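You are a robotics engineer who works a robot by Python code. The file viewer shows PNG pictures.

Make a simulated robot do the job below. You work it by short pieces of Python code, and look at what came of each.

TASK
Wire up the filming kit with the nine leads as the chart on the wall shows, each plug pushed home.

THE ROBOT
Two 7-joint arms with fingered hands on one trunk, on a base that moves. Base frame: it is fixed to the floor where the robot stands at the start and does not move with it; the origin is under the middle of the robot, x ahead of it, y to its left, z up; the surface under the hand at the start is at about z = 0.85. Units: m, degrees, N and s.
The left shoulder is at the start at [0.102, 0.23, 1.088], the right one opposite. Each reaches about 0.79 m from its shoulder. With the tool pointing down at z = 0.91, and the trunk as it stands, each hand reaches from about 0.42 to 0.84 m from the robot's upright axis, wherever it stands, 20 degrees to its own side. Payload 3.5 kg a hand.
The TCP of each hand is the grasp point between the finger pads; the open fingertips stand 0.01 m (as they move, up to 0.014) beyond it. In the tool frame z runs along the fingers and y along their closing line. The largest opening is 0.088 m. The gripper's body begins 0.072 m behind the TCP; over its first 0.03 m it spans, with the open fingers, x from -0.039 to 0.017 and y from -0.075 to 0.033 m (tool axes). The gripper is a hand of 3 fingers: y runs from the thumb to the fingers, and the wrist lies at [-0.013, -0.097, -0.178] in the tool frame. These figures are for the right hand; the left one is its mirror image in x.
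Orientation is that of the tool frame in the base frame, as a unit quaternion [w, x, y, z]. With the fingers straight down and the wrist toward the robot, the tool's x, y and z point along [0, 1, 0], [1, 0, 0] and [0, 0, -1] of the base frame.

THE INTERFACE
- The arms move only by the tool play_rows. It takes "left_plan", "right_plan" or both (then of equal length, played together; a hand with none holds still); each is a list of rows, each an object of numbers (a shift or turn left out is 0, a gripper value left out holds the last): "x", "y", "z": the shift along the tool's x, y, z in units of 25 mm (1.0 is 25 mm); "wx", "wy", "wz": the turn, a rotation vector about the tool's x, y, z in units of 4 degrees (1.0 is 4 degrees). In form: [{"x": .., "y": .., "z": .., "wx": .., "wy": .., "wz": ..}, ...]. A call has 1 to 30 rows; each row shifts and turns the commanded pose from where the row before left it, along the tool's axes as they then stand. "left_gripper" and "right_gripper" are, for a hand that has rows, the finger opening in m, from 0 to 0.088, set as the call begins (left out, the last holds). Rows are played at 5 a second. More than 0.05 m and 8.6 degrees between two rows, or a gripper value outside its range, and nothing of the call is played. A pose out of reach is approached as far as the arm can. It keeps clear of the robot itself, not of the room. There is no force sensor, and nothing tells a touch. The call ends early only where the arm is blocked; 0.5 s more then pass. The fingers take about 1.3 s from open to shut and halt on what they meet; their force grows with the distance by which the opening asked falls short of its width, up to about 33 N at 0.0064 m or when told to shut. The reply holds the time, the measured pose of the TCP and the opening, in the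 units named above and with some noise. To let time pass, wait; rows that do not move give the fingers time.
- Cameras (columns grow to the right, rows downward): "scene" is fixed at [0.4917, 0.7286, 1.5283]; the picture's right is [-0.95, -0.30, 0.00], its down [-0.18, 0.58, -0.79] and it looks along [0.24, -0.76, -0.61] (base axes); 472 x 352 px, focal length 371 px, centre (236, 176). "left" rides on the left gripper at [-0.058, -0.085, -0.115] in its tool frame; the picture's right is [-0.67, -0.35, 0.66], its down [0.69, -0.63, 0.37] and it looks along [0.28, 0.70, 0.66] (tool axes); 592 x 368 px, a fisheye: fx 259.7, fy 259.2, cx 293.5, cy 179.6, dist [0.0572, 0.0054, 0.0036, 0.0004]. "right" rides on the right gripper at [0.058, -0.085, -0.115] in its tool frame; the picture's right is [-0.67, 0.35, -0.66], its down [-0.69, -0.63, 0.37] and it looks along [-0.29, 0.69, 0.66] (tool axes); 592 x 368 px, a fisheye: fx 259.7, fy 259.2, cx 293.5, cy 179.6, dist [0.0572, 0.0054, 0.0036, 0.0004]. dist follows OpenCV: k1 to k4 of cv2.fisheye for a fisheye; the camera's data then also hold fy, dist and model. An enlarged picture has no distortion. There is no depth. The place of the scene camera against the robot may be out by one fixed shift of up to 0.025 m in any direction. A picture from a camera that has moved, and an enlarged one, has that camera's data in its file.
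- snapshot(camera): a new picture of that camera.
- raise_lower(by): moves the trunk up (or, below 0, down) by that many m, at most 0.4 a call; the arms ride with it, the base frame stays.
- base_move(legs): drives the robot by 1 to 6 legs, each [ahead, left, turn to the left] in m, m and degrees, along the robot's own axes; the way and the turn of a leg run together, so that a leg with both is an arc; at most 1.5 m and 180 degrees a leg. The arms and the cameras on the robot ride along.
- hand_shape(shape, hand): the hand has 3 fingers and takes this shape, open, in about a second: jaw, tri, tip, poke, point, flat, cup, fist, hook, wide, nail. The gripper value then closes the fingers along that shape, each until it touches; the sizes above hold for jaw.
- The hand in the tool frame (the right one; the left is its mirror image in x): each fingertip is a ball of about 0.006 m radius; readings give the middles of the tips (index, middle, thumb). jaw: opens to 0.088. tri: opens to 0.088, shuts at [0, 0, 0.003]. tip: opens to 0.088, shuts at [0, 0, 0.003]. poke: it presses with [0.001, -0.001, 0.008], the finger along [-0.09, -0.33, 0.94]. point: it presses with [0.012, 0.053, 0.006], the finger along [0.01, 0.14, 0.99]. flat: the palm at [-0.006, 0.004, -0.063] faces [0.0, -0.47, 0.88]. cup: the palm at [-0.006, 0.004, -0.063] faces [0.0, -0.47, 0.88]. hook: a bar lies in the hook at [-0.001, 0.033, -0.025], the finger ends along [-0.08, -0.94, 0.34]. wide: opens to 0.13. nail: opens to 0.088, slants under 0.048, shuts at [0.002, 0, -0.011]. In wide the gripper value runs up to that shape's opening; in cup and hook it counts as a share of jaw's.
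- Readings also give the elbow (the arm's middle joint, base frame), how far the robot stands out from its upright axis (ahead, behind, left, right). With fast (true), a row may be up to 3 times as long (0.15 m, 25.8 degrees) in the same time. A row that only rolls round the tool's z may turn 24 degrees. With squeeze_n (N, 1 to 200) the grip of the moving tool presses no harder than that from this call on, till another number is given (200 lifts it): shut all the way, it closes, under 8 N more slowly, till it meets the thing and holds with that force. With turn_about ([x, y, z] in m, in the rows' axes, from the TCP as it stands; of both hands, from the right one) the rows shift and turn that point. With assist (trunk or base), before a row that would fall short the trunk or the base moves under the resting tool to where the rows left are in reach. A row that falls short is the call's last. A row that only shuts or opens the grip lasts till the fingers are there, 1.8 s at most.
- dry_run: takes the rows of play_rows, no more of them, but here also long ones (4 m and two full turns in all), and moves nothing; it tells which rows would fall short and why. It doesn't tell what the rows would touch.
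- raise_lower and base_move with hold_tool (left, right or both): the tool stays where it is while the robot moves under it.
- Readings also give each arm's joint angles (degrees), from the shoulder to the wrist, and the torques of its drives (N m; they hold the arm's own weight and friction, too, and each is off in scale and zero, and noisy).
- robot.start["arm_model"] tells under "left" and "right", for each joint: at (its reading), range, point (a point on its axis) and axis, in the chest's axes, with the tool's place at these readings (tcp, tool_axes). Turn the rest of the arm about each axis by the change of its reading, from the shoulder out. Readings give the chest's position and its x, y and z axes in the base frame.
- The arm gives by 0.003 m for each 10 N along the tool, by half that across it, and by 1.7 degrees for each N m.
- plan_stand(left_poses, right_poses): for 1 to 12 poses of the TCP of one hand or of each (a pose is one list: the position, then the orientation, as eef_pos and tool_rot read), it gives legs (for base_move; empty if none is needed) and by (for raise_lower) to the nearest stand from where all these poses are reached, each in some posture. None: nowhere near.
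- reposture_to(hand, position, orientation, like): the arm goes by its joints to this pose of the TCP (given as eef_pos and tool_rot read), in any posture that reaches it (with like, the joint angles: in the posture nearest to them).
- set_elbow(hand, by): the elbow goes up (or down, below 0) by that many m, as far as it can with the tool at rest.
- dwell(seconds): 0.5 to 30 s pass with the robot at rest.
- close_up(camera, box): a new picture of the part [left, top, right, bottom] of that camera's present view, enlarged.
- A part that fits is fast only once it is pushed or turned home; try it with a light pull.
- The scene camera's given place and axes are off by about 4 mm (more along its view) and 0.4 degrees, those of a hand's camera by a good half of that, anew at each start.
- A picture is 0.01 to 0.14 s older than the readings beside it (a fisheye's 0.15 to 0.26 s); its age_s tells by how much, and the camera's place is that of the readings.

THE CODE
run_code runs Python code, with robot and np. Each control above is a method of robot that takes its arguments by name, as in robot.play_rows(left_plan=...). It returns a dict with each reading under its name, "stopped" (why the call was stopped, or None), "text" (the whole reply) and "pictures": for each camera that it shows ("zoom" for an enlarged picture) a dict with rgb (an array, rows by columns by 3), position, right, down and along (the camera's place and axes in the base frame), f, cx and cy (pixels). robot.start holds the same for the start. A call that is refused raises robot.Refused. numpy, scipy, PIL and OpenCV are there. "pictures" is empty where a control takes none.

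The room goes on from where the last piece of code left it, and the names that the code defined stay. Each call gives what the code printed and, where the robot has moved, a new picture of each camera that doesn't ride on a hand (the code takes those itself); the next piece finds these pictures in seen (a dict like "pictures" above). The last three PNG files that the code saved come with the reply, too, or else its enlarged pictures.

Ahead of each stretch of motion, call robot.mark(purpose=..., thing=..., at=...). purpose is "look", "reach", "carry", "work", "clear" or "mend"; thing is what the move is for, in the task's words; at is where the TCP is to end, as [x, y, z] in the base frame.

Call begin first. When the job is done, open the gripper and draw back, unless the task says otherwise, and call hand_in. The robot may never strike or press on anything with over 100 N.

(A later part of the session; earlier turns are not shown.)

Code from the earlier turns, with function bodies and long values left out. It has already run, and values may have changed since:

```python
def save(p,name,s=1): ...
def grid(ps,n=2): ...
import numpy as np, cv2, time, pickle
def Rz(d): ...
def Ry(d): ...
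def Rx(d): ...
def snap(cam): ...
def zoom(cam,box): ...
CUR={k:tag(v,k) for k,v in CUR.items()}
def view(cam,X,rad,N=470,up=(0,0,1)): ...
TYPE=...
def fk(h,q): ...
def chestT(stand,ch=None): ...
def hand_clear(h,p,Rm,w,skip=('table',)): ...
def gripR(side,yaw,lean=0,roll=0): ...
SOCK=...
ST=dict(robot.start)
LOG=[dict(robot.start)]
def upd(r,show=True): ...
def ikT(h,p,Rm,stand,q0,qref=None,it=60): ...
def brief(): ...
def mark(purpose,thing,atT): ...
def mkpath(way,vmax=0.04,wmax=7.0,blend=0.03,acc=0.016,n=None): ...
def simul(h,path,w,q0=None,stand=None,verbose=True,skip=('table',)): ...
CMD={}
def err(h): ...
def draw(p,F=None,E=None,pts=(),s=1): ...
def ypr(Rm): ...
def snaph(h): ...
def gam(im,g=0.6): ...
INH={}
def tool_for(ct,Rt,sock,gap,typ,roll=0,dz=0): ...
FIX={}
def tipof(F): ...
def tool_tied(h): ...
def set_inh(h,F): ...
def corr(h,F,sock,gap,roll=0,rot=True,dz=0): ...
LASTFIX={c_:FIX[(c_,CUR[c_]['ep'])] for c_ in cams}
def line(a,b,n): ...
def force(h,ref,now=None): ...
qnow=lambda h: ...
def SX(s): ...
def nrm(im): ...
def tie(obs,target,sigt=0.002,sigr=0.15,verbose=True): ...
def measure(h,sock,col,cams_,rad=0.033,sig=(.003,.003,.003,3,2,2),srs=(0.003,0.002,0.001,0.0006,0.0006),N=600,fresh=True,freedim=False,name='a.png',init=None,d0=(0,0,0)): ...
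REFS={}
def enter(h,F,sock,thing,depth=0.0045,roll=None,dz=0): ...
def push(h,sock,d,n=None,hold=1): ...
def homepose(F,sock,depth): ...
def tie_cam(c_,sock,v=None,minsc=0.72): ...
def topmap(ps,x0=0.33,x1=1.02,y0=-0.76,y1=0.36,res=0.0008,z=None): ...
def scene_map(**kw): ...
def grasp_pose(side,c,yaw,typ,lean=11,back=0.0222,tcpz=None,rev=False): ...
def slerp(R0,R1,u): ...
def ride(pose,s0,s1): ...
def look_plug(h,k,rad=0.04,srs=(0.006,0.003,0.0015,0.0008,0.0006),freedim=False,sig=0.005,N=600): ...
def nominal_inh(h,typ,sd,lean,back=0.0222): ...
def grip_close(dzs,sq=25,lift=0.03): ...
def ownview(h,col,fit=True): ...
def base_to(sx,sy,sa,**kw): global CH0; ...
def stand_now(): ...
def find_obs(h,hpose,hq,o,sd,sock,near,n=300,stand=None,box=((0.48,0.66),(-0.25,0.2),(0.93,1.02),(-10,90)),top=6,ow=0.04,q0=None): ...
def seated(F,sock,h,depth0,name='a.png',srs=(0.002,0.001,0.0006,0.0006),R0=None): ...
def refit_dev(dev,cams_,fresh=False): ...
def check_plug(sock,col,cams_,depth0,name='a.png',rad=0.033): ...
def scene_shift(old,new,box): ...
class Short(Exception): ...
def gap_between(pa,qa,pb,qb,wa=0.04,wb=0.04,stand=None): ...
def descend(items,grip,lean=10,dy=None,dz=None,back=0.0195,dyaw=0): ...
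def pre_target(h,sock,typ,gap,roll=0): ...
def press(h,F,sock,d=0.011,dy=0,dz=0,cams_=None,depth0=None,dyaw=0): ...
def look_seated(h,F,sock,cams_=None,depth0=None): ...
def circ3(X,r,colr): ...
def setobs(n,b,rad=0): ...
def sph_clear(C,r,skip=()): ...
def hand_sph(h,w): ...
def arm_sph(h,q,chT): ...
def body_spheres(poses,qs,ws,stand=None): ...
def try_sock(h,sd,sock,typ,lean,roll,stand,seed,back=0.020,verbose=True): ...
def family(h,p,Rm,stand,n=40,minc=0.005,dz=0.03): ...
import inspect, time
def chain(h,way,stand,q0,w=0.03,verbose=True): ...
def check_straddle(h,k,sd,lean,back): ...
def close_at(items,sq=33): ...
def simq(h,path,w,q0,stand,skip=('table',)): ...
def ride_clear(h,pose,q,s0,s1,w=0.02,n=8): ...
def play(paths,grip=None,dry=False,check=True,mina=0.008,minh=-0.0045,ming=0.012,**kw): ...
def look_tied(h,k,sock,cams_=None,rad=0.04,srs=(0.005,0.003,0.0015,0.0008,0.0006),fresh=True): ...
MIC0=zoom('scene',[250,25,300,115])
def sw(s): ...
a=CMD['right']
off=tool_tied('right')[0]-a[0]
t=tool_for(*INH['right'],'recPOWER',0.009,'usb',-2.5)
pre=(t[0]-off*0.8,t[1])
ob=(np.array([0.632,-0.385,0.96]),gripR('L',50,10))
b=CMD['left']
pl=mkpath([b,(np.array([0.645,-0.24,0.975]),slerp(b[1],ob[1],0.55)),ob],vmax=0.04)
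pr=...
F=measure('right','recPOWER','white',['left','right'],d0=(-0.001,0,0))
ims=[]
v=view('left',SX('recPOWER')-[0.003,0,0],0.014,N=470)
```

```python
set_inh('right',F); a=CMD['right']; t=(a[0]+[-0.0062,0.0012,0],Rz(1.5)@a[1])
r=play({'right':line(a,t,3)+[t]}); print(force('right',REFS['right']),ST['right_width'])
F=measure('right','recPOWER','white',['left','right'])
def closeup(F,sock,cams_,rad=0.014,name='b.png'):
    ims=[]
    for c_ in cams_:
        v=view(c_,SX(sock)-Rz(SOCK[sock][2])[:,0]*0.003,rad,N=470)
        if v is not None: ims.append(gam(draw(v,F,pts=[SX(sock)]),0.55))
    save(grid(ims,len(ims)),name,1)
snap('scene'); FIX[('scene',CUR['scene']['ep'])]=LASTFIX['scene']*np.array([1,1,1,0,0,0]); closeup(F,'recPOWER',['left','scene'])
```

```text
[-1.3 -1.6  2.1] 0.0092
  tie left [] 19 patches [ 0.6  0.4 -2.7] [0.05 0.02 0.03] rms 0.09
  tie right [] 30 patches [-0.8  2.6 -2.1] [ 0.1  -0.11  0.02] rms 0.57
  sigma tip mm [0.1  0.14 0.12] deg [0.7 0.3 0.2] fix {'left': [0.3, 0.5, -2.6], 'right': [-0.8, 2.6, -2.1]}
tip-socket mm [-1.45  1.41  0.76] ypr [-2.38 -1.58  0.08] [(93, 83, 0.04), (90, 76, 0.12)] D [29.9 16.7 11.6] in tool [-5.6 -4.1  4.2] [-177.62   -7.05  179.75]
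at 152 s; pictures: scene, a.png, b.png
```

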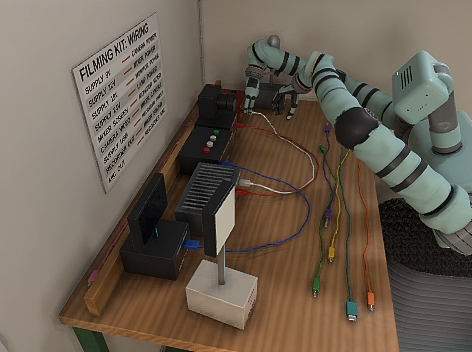

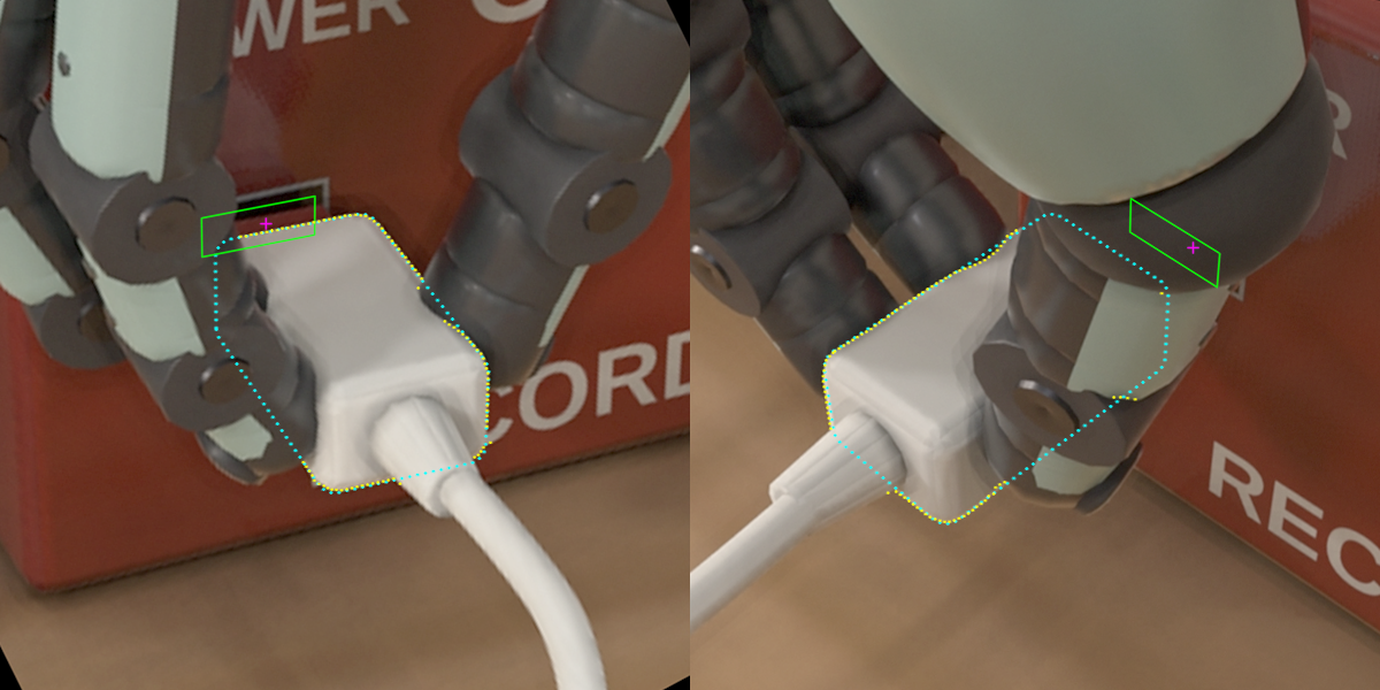

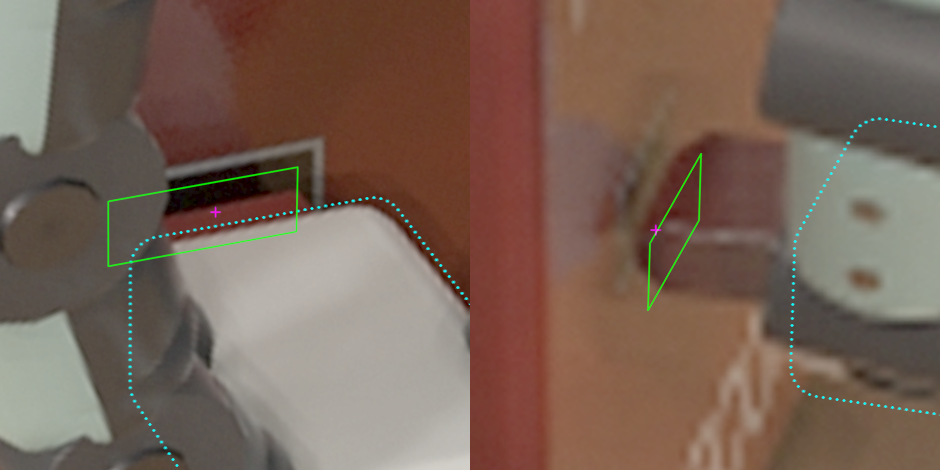

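```python
def enter(h,F,sock,thing,depth=0.0045,roll=None,dz=0,dy=0,rot=True):
    set_inh(h,F); REFS[h]=LOG[-1] if h+'_joint torques' in LOG[-1] else dict(ST); Rs=Rz(SOCK[sock][2])
    gap=-(Rs.T@(tipof(F)-SX(sock)))[0]
    if roll is None: roll=0 if TYPE[F['col']] in('usb','hd') else ypr(Rs.T@F['R'])[2]
    t1=corr(h,F,sock,min(gap,0.003),roll=roll,dz=dz,rot=rot); t2=corr(h,F,sock,-depth,roll=roll,dz=dz,rot=rot)
    t1=(t1[0]+Rs[:,1]*dy,t1[1]); t2=(t2[0]+Rs[:,1]*dy,t2[1])
    mark('work',thing,t2[0]); n=int(np.clip(np.linalg.norm(t1[0]-CMD[h][0])/0.004+1.5,2,8))
    r=play({h:line(CMD[h],t1,n)+[t1]+line(t1,t2,4)}); print('force',force(h,REFS[h]),'w',ST[h+'_width'])
F=measure('right','recPOWER','white',['left','right'])
enter('right',F,'recPOWER','white lead, plug into RECORDER POWER',dy=0.0005,dz=0.0001)
F=measure('right','recPOWER','white',['left','right'],d0=(-0.001,0,0))
snap('scene'); FIX[('scene',CUR['scene']['ep'])]=LASTFIX['scene']*np.array([1,1,1,0,0,0]); closeup(F,'recPOWER',['left','scene'])
```

```text
tie left [] 19 patches [ 0.5  0.5 -2.7] [0.06 0.02 0.03] rms 0.09
  tie right [] 31 patches [-0.8  2.6 -2.1] [ 0.1  -0.11  0.02] rms 0.56
  sigma tip mm [0.09 0.12 0.11] deg [0.7 0.2 0.2] fix {'left': [0.5, 0.4, -2.7], 'right': [-0.8, 2.6, -2.1]}
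tip-socket mm [-1.49  2.1   0.13] ypr [-1.41 -0.95 -0.6 ] [(92, 86, 0.03), (91, 74, 0.05)] D [29.9 16.7 11.6] in tool [-5.6 -3.8  4.6] [-178.59   -7.68  179.2 ]
Traceback (most recent call last):
  File "code147", line 11, in <module>
    enter('right',F,'recPOWER','white lead, plug into RECORDER POWER',dy=0.0005,dz=0.0001)
    ~~~~~^^^^^^^^^^^^^^^^^^^^^^^^^^^^^^^^^^^^^^^^^^^^^^^^^^^^^^^^^^^^^^^^^^^^^^^^^^^^^^^^^
  File "code147", line 9, in enter
    r=play({h:line(CMD[h],t1,n)+[t1]+line(t1,t2,4)}); print('force',force(h,REFS[h]),'w',ST[h+'_width'])
  File "code131", line 14, in play
    if ca[0]<min(mina if ca[1]!='micH' else -0.002,a0-0.002) or ch[0]<minh: raise Short('GUARD %s row %d arm %s hand %s'%(h,i,ca,ch))
                                                                            ^^^^^^^^^^^^^^^^^^^^^^^^^^^^^^^^^^^^^^^^^^^^^^^^^^^^^^^^^
Short: GUARD right row 0 arm (-0.0026, 'micH', 14) hand (0.0018, 'micH', 41)
at 152 s; pictures: a.png
```

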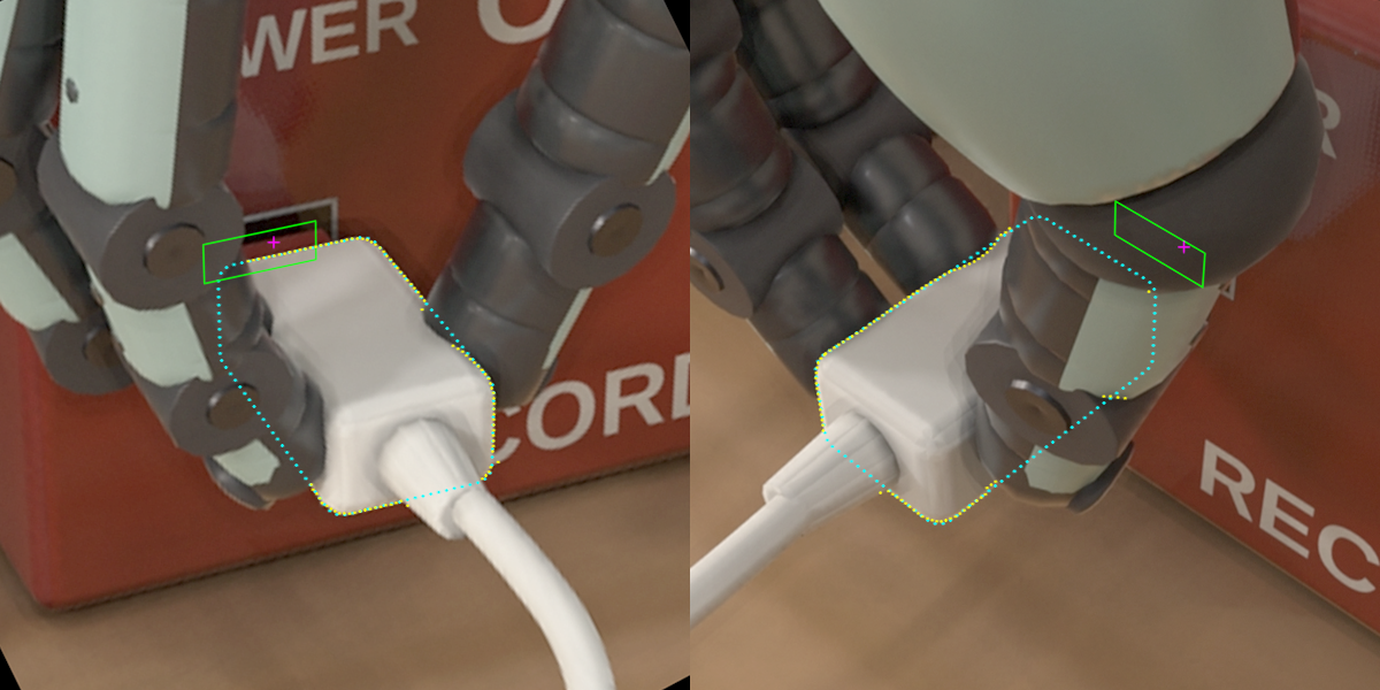

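```python
snap('scene'); m1=zoom('scene',[250,25,300,115]); snaph('left')
v=view('left',[0.711,-0.65,1.03],0.11,N=600)
h_=m1['rgb'].shape[0]; ims=[cv2.resize(m['rgb'],None,fx=600/h_,fy=600/h_) for m in (MIC0,m1)]
save(np.hstack(ims+([gam(v['rgb'],0.8)] if v is not None else [])),'a.png',1.1)
```

```text
at 152 s; pictures: none, as the robot has not moved
```

```python
print([i.shape for i in ims], None if v is None else v['rgb'].shape)
save(np.hstack(ims),'c.png',1.1)
if v is not None: save(gam(v['rgb'],0.8),'d.png',1.1)
```

```text
[(600, 805, 3), (600, 805, 3)] (600, 600, 3)
at 152 s; pictures: c.png, d.png
```

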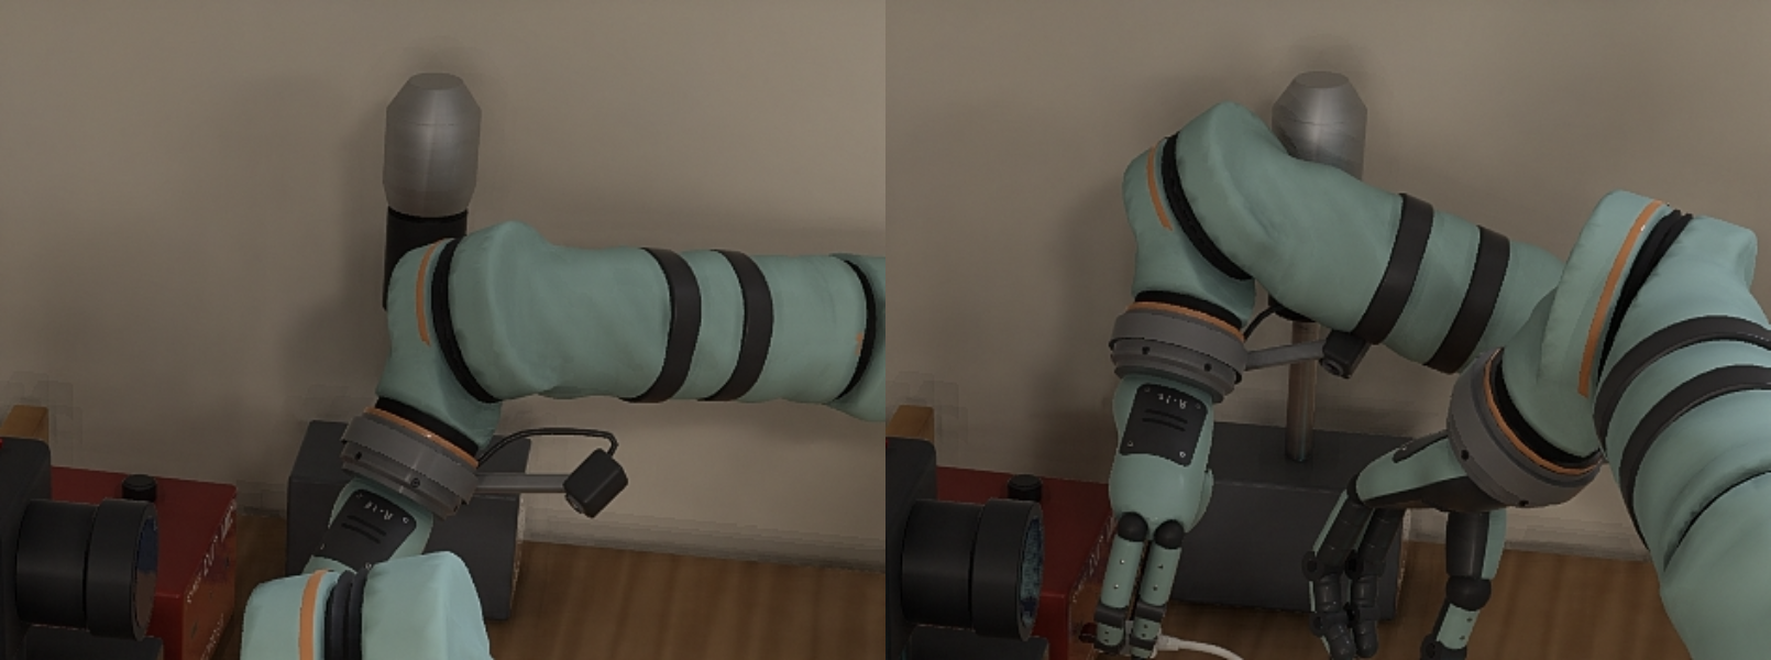

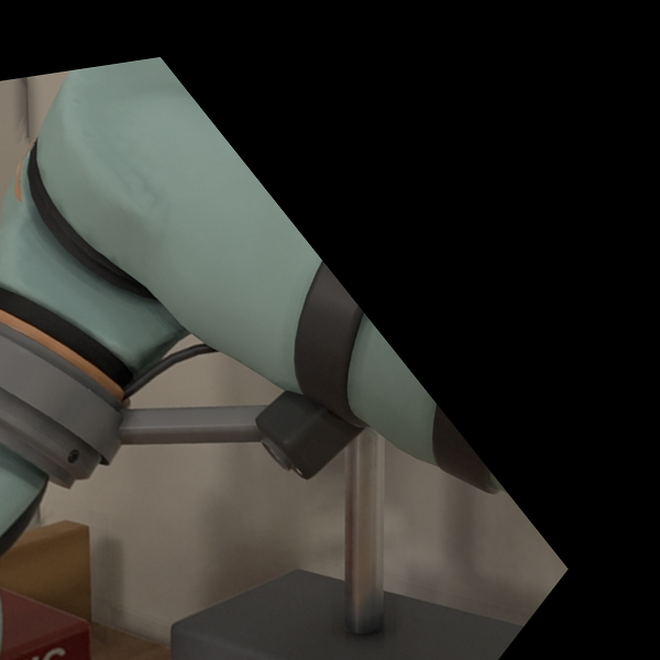

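```python
def tshift(A,B,box,k=14):
    x0,y0,x1,y1=box; a=cv2.cvtColor(A,cv2.COLOR_RGB2GRAY).astype(np.float32); b=cv2.cvtColor(B,cv2.COLOR_RGB2GRAY).astype(np.float32)
    C=cv2.matchTemplate(b[y0-k:y1+k,x0-k:x1+k],a[y0:y1,x0:x1],cv2.TM_CCOEFF_NORMED); j,i=np.unravel_index(C.argmax(),C.shape)
    if not(0<i<2*k and 0<j<2*k): return None
    return round(i-k+0.5*(C[j,i-1]-C[j,i+1])/(C[j,i-1]-2*C[j,i]+C[j,i+1]),2),round(j-k+0.5*(C[j-1,i]-C[j+1,i])/(C[j-1,i]-2*C[j,i]+C[j+1,i]),2),round(float(C[j,i]),2)
print('head',tshift(ims[0],ims[1],(360,55,450,110)),'lens',tshift(ims[0],ims[1],(20,450,150,580)),'knob',tshift(ims[0],ims[1],(100,420,160,460)))
print(m1['f'],MIC0['f'],m1['rgb'].shape)
save(np.hstack([cv2.resize(i[40:140,330:470],None,fx=5,fy=5) for i in ims]),'a.png',1)
brief(); print(ST['right_joint torques'])
```

```text
head (np.float64(0.15), np.float64(-1.85), 0.96) lens (np.float64(-0.1), np.float64(-0.03), 0.89) knob (np.float64(-0.09), np.float64(0.02), 0.94)
1452.1 1452.1 (352, 472, 3)
t 151.9 stand [ 0.061 -0.218  3.13 ] chest [0.1796, -0.1899, 0.9505]
  left [ 0.6332 -0.3845  0.9601] w 0.0269 q [147.7, 16.9, -84.8, 64.9, 115.9, -80.6, 61.0] elbow [ 0.447 -0.065  1.112]
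  right [ 0.7643 -0.508   0.8939] w 0.0092 q [102.7, 68.6, -48.4, 51.6, 152.0, -114.3, -37.5] elbow [ 0.469 -0.615  0.984]
[13.05, 7.07, 4.86, 0.47, 0.42, 0.28, 0.07]
at 152 s; pictures: a.png
```

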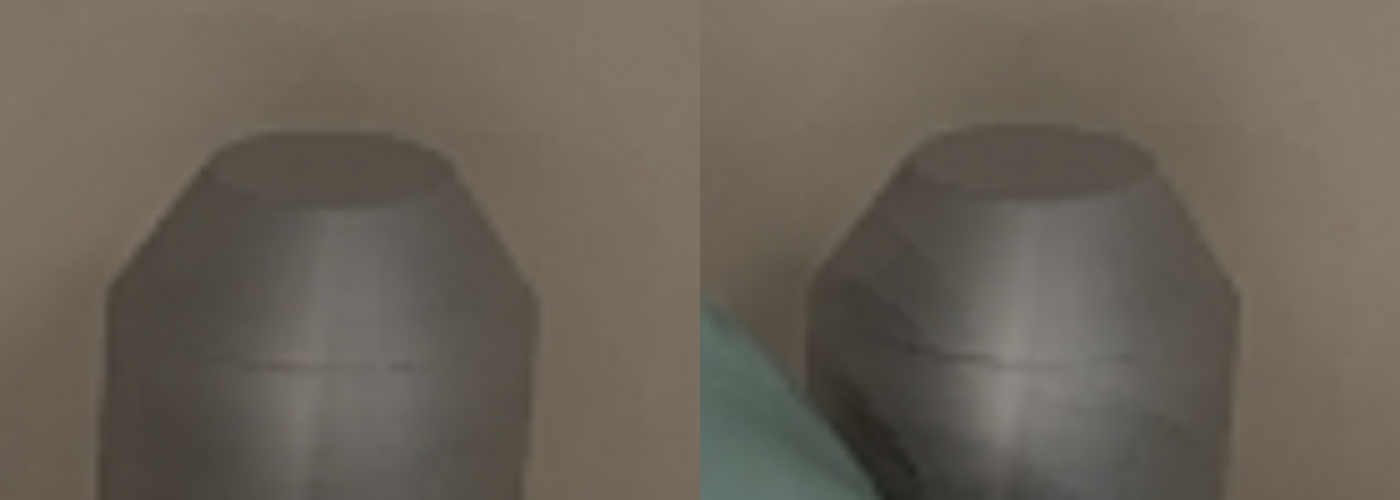

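```python
def swivel_to(h,pose,q0,stand,dz):
    """posture with the elbow dz higher, the tool at rest"""
    c=chestT(stand); q=q0.copy(); q,_=ikT(h,*pose,stand,q); z0=arm_sph(h,q,c)[2][3][2]
    for it in range(200):
        z=arm_sph(h,q,c)[2][3][2]; e=z0+dz-z
        if abs(e)<0.001: break
        pp,RR,P,A=fk(h,q); J=np.vstack([np.cross(A,pp-P).T,np.array(A).T]); n=np.linalg.svd(J)[2][-1]
        g=(arm_sph(h,q+1e-3*n,c)[2][3][2]-z)/1e-3
        if abs(g)<0.003: break
        q,_=ikT(h,*pose,stand,q+n*np.clip(e/g,-0.05,0.05),it=10)
    return q
set_inh('right',F); st=stand_now()
for roll,dz in ((-0.6,0),(-2.7,0),(-2.7,-0.03),(-2.7,-0.05),(-3.5,-0.04)):
    t=corr('right',F,'recPOWER',0.001,roll=roll); q=swivel_to('right',t,qnow('right'),st,dz); C,r,P=arm_sph('right',q,chestT(st))
    print(roll,dz,hand_clear('right',*t,0.01,('table','rec')),sph_clear(C,r),sph_clear(C,r,['micH']),np.degrees(q).round(0),P[3].round(3))
```

```text
-0.6 0 (0.0025, 'micH', 41) (-0.0026, 'micH', 14) (0.0409, 'micS', 14) [ 105.   67.  -49.   47.  154. -119.  -38.] [ 0.478 -0.608  0.982]
-2.7 0 (0.0084, 'micH', 41) (0.0035, 'micH', 14) (0.0471, 'micS', 13) [ 105.   67.  -50.   48.  153. -119.  -37.] [ 0.478 -0.607  0.984]
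-2.7 -0.03 (0.0084, 'micH', 41) (0.0053, 'micH', 14) (0.041, 'table', 2) [  98.   60.  -25.   47.  142. -133.  -26.] [ 0.491 -0.592  0.954]
-2.7 -0.05 (0.0084, 'micH', 41) (0.0079, 'micH', 14) (0.0311, 'table', 6) [  96.   52.   -4.   47.  136. -150.  -14.] [ 0.503 -0.57   0.934]
-3.5 -0.04 (0.0107, 'micH', 41) (0.0086, 'micH', 14) (0.0368, 'table', 2) [  97.   57.  -16.   48.  139. -140.  -21.] [ 0.496 -0.583  0.945]
at 152 s; pictures: none, as the robot has not moved
```

```python
t=corr('right',F,'recPOWER',0.0028,roll=-2.9); t=(t[0]+[0,0.0004,0],t[1])
mark('mend','white lead, right plug',t[0])
r=play({'right':line(CMD['right'],t,3)})
r=upd(robot.set_elbow(hand='right',by=-0.04)); print(r.get('stopped')); brief(); print(err('right'))
time.sleep(1.0)
def mic_check():
    snap('scene'); m=zoom('scene',[250,25,300,115]); print('mic head shift px',tshift(*[cv2.resize(x['rgb'],None,fx=600/352,fy=600/352) for x in (MIC0,m)],(360,55,450,110)))
mic_check()
F=measure('right','recPOWER','white',['left','right'])
```

```text
None
t 154.0 stand [ 0.06  -0.219  3.13 ] chest [0.1788, -0.1916, 0.95]
  left [ 0.633  -0.3848  0.9605] w 0.0269 q [147.7, 17.0, -84.8, 65.0, 115.9, -80.6, 61.1] elbow [ 0.45  -0.064  1.114]
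  right [ 0.7622 -0.5113  0.8953] w 0.0092 q [96.6, 58.6, -19.9, 49.0, 140.7, -136.2, -23.2] elbow [ 0.49  -0.588  0.952]
(array([2.1, 0.3, 0.2]), array([ 0.03, -0.02,  0.08]))
mic head shift px (np.float64(-0.36), np.float64(-0.43), 0.96)
  tie left [] 16 patches [ 0.4  0.1 -3.1] [0.06 0.02 0.03] rms 0.11
  tie right [] 30 patches [-0.6  3.1 -2.1] [ 0.06 -0.17  0.03] rms 0.59
  sigma tip mm [0.09 0.11 0.11] deg [0.6 0.2 0.2] fix {'left': [0.6, -0.0, -3.2], 'right': [-0.6, 3.1, -2.1]}
tip-socket mm [-1.77  1.9   1.13] ypr [ 4.5   0.03 -3.08] [(80, 74, 0.05), (93, 80, 0.05)] D [29.9 16.7 11.6] in tool [-6.6 -3.4  4.6] [176.94  -7.61 179.5 ]
at 154 s; pictures: scene, a.png
```

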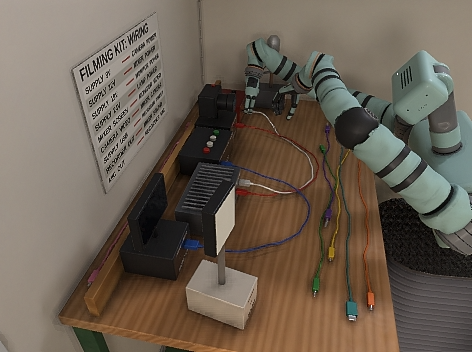

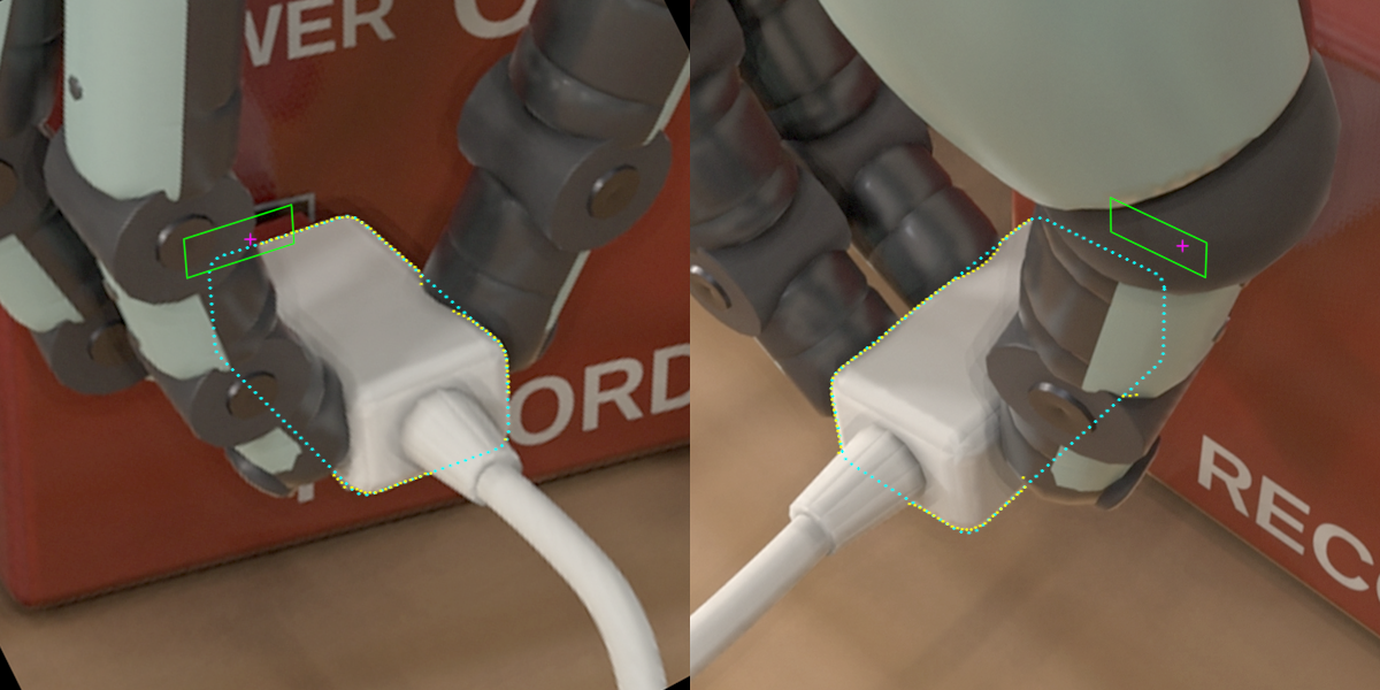

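```python
F=measure('right','recPOWER','white',['left','right'])
enter('right',F,'recPOWER','white lead, plug into RECORDER POWER',depth=0.004,dy=-0.0002,dz=-0.0001,rot=False)
F=measure('right','recPOWER','white',['left','right'],d0=(-0.001,0,0)); mic_check()
closeup(F,'recPOWER',['left','scene'])
```

```text
tie left [] 16 patches [ 0.2  0.2 -3.1] [0.06 0.03 0.02] rms 0.11
  tie right [] 32 patches [-0.6  3.1 -2.1] [ 0.06 -0.16  0.03] rms 0.58
  sigma tip mm [0.09 0.12 0.12] deg [0.8 0.2 0.2] fix {'left': [0.4, 0.1, -3.2], 'right': [-0.6, 3.1, -2.1]}
tip-socket mm [-1.81  1.86  1.05] ypr [ 4.38  0.13 -3.29] [(81, 75, 0.05), (91, 79, 0.05)] D [29.9 16.7 11.6] in tool [-6.5 -3.4  4.6] [177.05  -7.71 179.29]
force [ 6.1 -1.5  0.2] w 0.0091
  tie left [] 15 patches [ 1.4 -0.2 -2.3] [-0.01 -0.01  0.04] rms 0.13
  tie right [] 32 patches [-1.7  1.8 -3.4] [ 0.09 -0.11  0.01] rms 0.59
  sigma tip mm [0.08 0.12 0.12] deg [0.8 0.2 0.2] fix {'left': [1.6, -0.4, -2.5], 'right': [-1.7, 1.8, -3.4]}
tip-socket mm [ 0.87 -0.06  0.31] ypr [ 5.76 -0.36 -3.82] [(89, 81, 0.06), (92, 80, 0.05)] D [29.9 16.7 11.6] in tool [-5.6 -3.5  4.5] [175.8   -7.17 179.03]
mic head shift px (np.float64(-0.35), np.float64(-0.44), 0.96)
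at 156 s; pictures: scene, a.png, b.png
```

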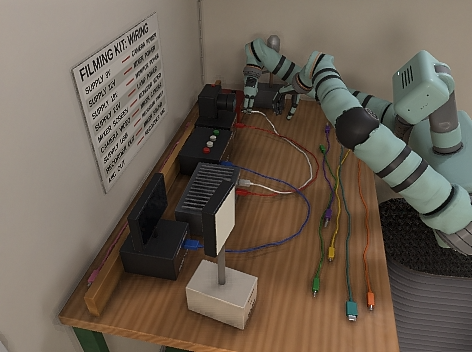

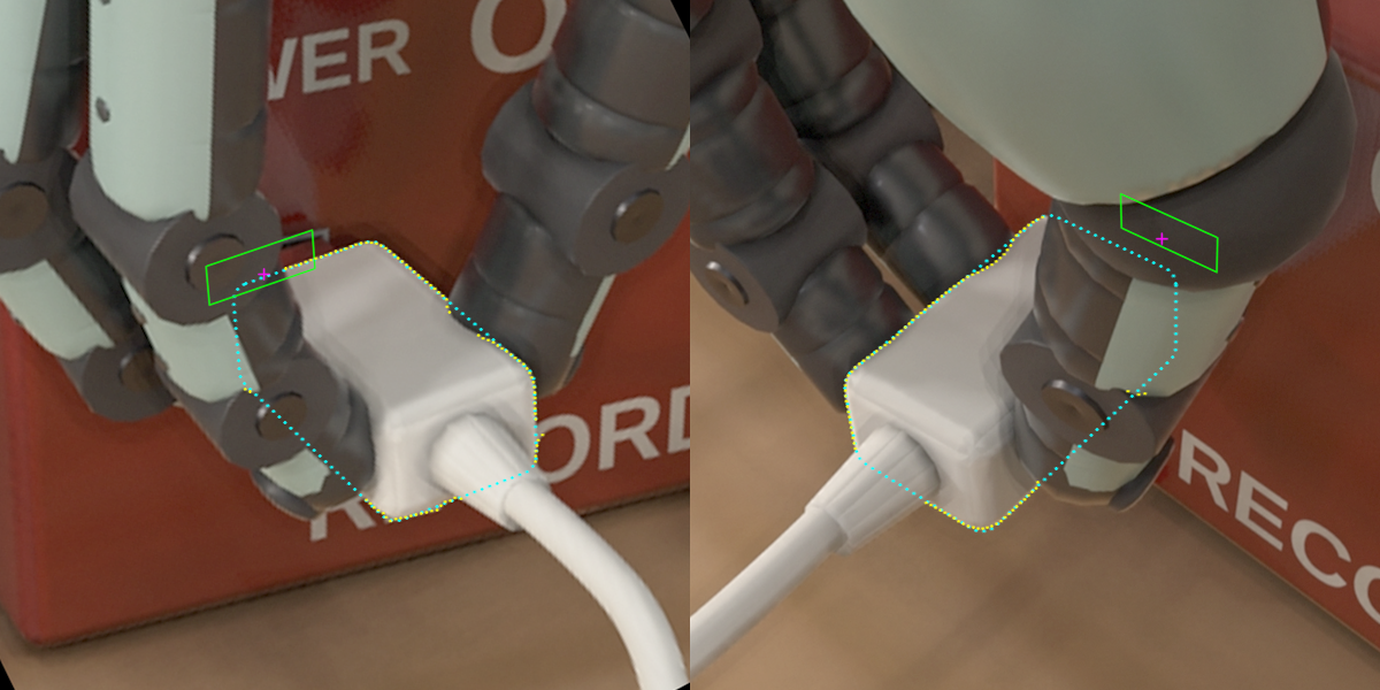

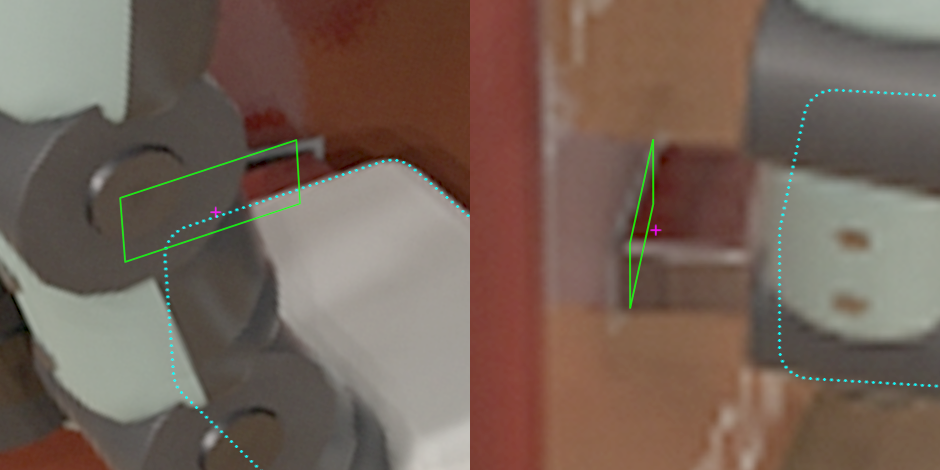

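```python
def press(h,F,sock,d=0.011,dy=0,dz=0,cams_=None,depth0=None,dyaw=0,droll=0,dpitch=0,first=False):
    set_inh(h,F); Rs=Rz(SOCK[sock][2]); a=CMD[h]; dR=Rs@Rz(dyaw)@Ry(dpitch)@Rx(droll)@Rs.T; pv=a[0]+a[1]@INH[h][0]
    b=(pv+dR@(a[0]-pv)+Rs@[d,dy,dz],dR@a[1]); n=max(2,int(np.linalg.norm([d,dy,dz])/0.002+0.5))
    if first: m=(b[0]-Rs[:,0]*d*0.8,b[1]); pth=line(a,m,2)+line(m,b,n)
    else: pth=line(a,b,n)
    r=play({h:pth+[b]},check=False); print('force',force(h,REFS[h]),'w',ST[h+'_width'])
    return look_seated(h,F,sock,cams_,depth0)
G=press('right',F,'recPOWER',0.004,dy=0.003,dz=-0.0003,droll=1.3,first=True); mic_check()
```

```text
force [ 8.8 -0.1 -0.3] w 0.0091
  tie left [] 19 patches [ 1.3 -0.3 -2.2] [ 0.01 -0.01  0.03] rms 0.12
  tie right [] 31 patches [-1.2  3.3 -2.2] [ 0.09 -0.11  0.02] rms 0.59
tip-socket mm [3.48 0.27 0.29] ypr [ 0.93 -2.28 -0.62] [(82, 76, 0.07), (97, 85, 0.08)] D [29.9 16.7 11.6] in tool [-4.6 -4.   4.4] [-179.66   -5.56 -179.47]
mic head shift px (np.float64(-0.37), np.float64(-0.46), 0.96)
at 157 s; pictures: scene, a.png
```

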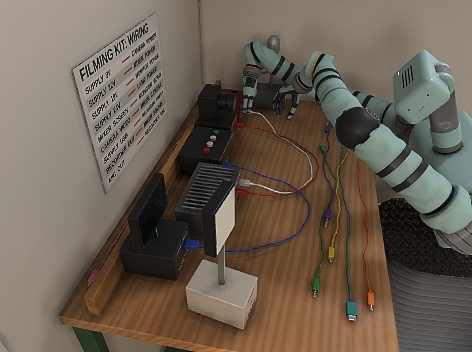

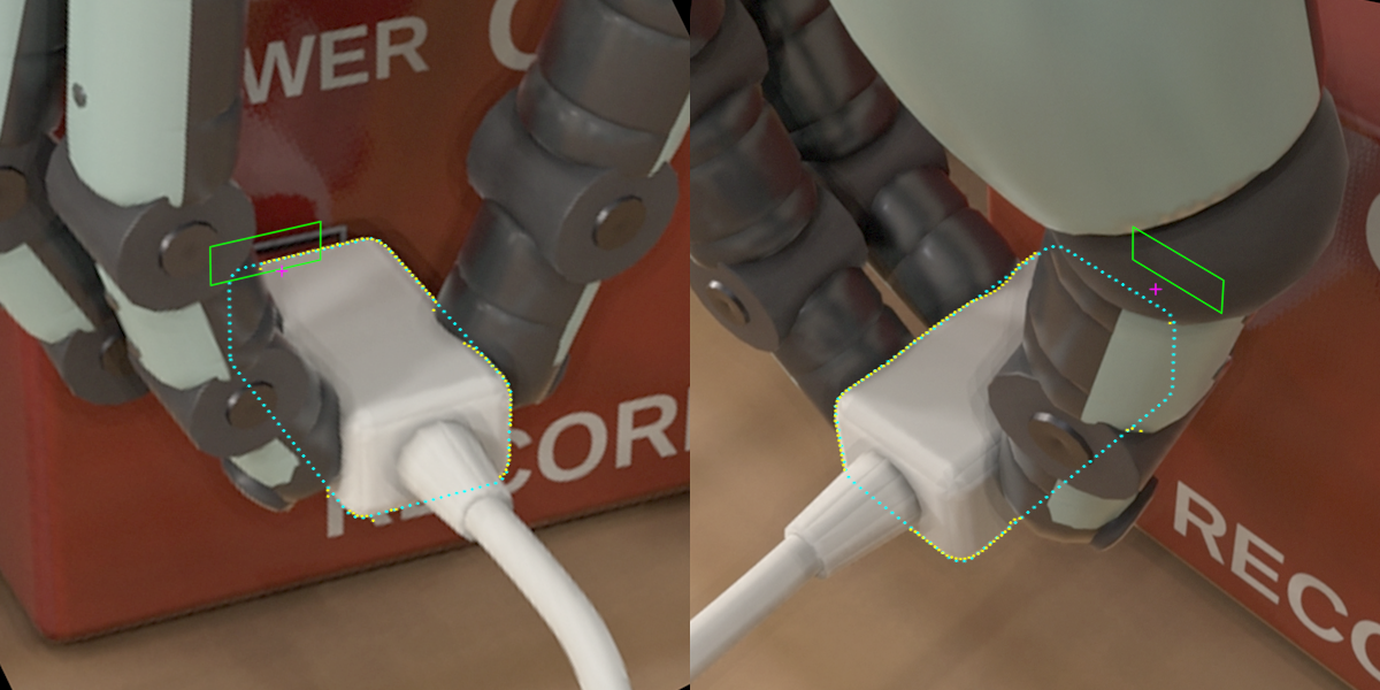

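```python
G=press('right',G,'recPOWER',0.0075,dy=0.0003,dz=0.0008)
snap('scene'); FIX[('scene',CUR['scene']['ep'])]=LASTFIX['scene']*np.array([1,1,1,0,0,0]); closeup(G,'recPOWER',['left','scene'],rad=0.022)
```

```text
force [10.8  0.2  0.7] w 0.0091
  tie left [] 18 patches [ 0.2  0.9 -1.7] [0.01 0.03 0.03] rms 0.13
  tie right [] 32 patches [-1.3  3.8 -3.1] [ 0.14 -0.11 -0.09] rms 0.6
tip-socket mm [ 9.32  0.08 -0.04] ypr [-1.51 -0.55 -0.4 ] [(91, 73, 0.08), (102, 85, 0.13)] D [29.9 16.7 11.6] in tool [-3.6 -3.7  5.1] [-177.29   -7.21 -179.72]
at 162 s; pictures: scene, a.png, b.png
```

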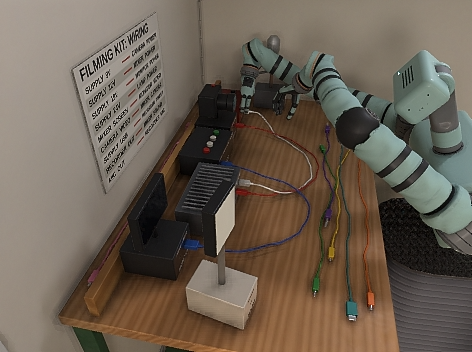

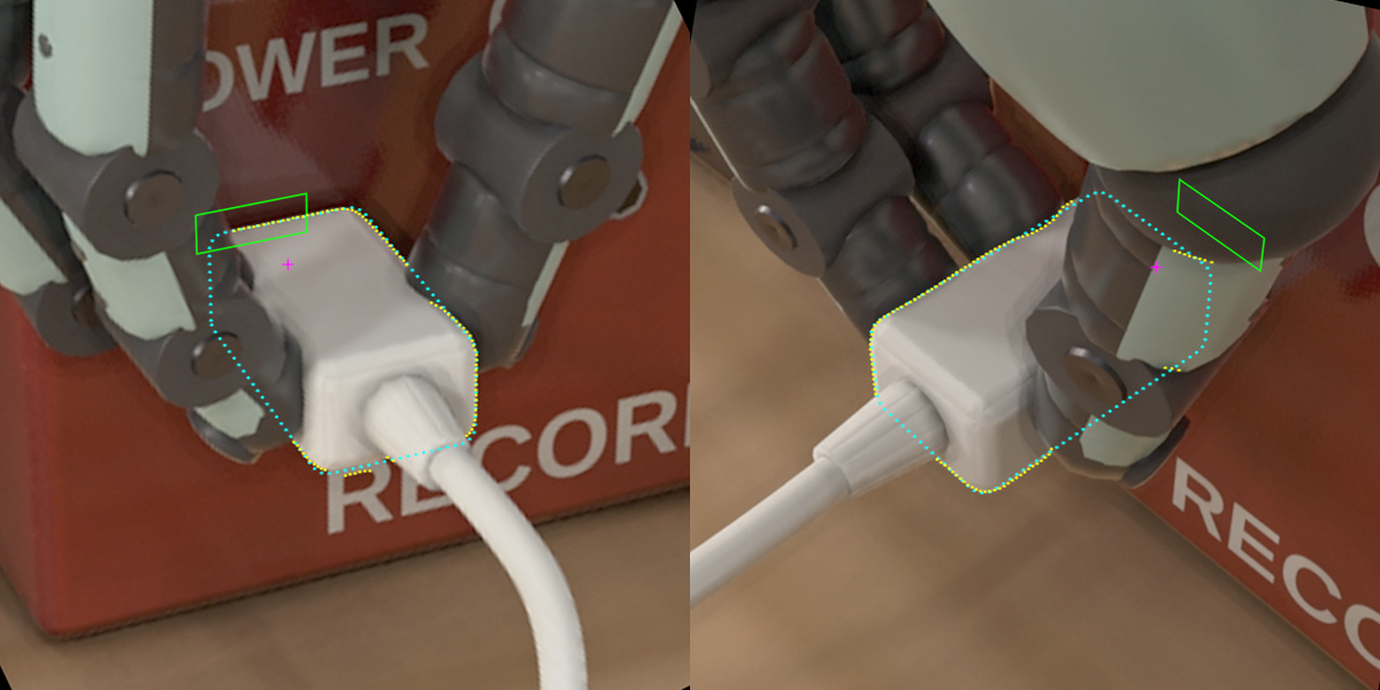

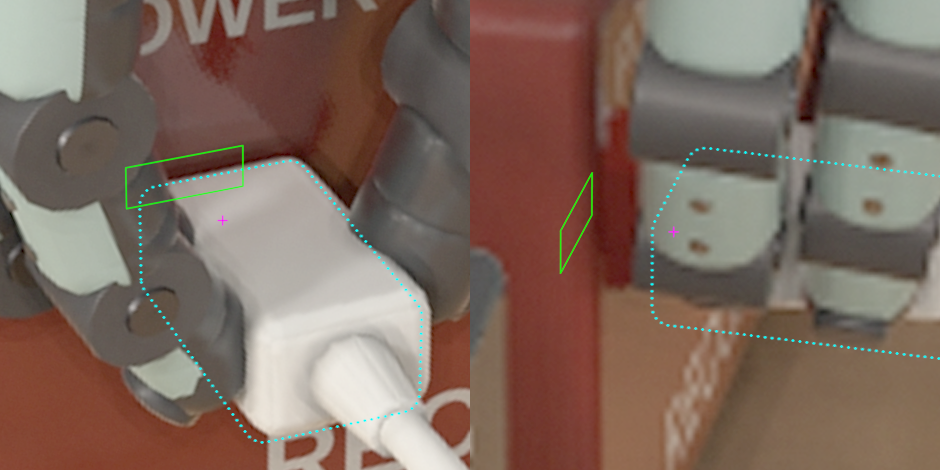

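```python
a=CMD['right']; b=(a[0]+[-0.0025,0,0],a[1]); st=stand_now()
c1=(b[0]+[-0.002,0.002,0.03],b[1]); end=(np.array([0.742,-0.495,0.975]),gripR('R',-5,8,14))
pr=line(a,b,2)+[b]*2+mkpath([b,c1,(np.array([0.757,-0.502,0.955]),gripR('R',-2,8,10)),end],vmax=0.025,acc=0.008,blend=0.02)
print(simq('right',pr,0.028,qnow('right'),st)[1:], simq('right',pr[5:],0.028,qnow('right'),st,('table','rec'))[1:3]); print(gap_between(CMD['left'],qnow('left'),end,qnow('right')))
mark('clear','white lead, plug in RECORDER POWER',end[0])
r=play({'right':pr},{'right':0.027}); mic_check()
refit_dev('rec',['right','scene','left'],fresh=True)
G=check_plug('recPOWER','white',['left','right','scene'],0.0088)
save(scene_map(),'b.png',1)
```

```text
((0.0036, 'rec', 13, 0), (0.0088, 'micH', 14, 1), np.float64(8.441817151930714e-05), np.float64(17.22816038333279), array([ 0.4918, -0.5727,  1.0059])) ((0.0138, 'micH', 41, 0), (0.0101, 'micH', 14, 0))
0.065
mic head shift px (np.float64(-4.74), np.float64(1.61), 0.52)
  tie right [] 33 patches [-0.4  3.2 -4.9] [ 0.24 -0.4  -0.06] rms 0.49
  tie right [] 46 patches [-1.1  3.7 -5.4] [ 0.22 -0.56 -0.26] rms 0.72
  tie scene [] 4 patches [-1.3 -0.2 -0.2] [ 0.01 -0.   -0.05] rms 0.22
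  tie scene [] 4 patches [-1.2 -0.4 -0.2] [ 0.02  0.02 -0.04] rms 0.35
  tie left [] 38 patches [-1.3  2.6 -0.4] [ 0.05  0.05 -0.16] rms 0.33
  tie left [] 45 patches [-0.3  2.9 -1.1] [ 0.06  0.01 -0.33] rms 0.44
rec shift mm [ 1.7 -1.1] turn 0.57 +- 0.14 rms 0.73
  tie left [] 38 patches [ 0.8  0.7 -1.2] [-0.01 -0.   -0.02] rms 0.24
  tie right [] 33 patches [ 1.4  2.  -5.3] [ 0.21 -0.45  0.11] rms 0.46
  tie scene [] 10 patches [ 0.  -3.1 -1.1] [-0.    0.01  0.  ] rms 0.32
tip-socket mm [8.66 0.23 0.28] ypr [-0.36  0.32 -1.12] [(151, 145, 0.07), (148, 123, 0.09), (156, 127, 0.1)] D [29.9 16.7 11.6] in tool [-25.7   2.8  87.2] [ 176.67   -7.82 -167.01]
at 164 s; pictures: scene, a.png, b.png
```

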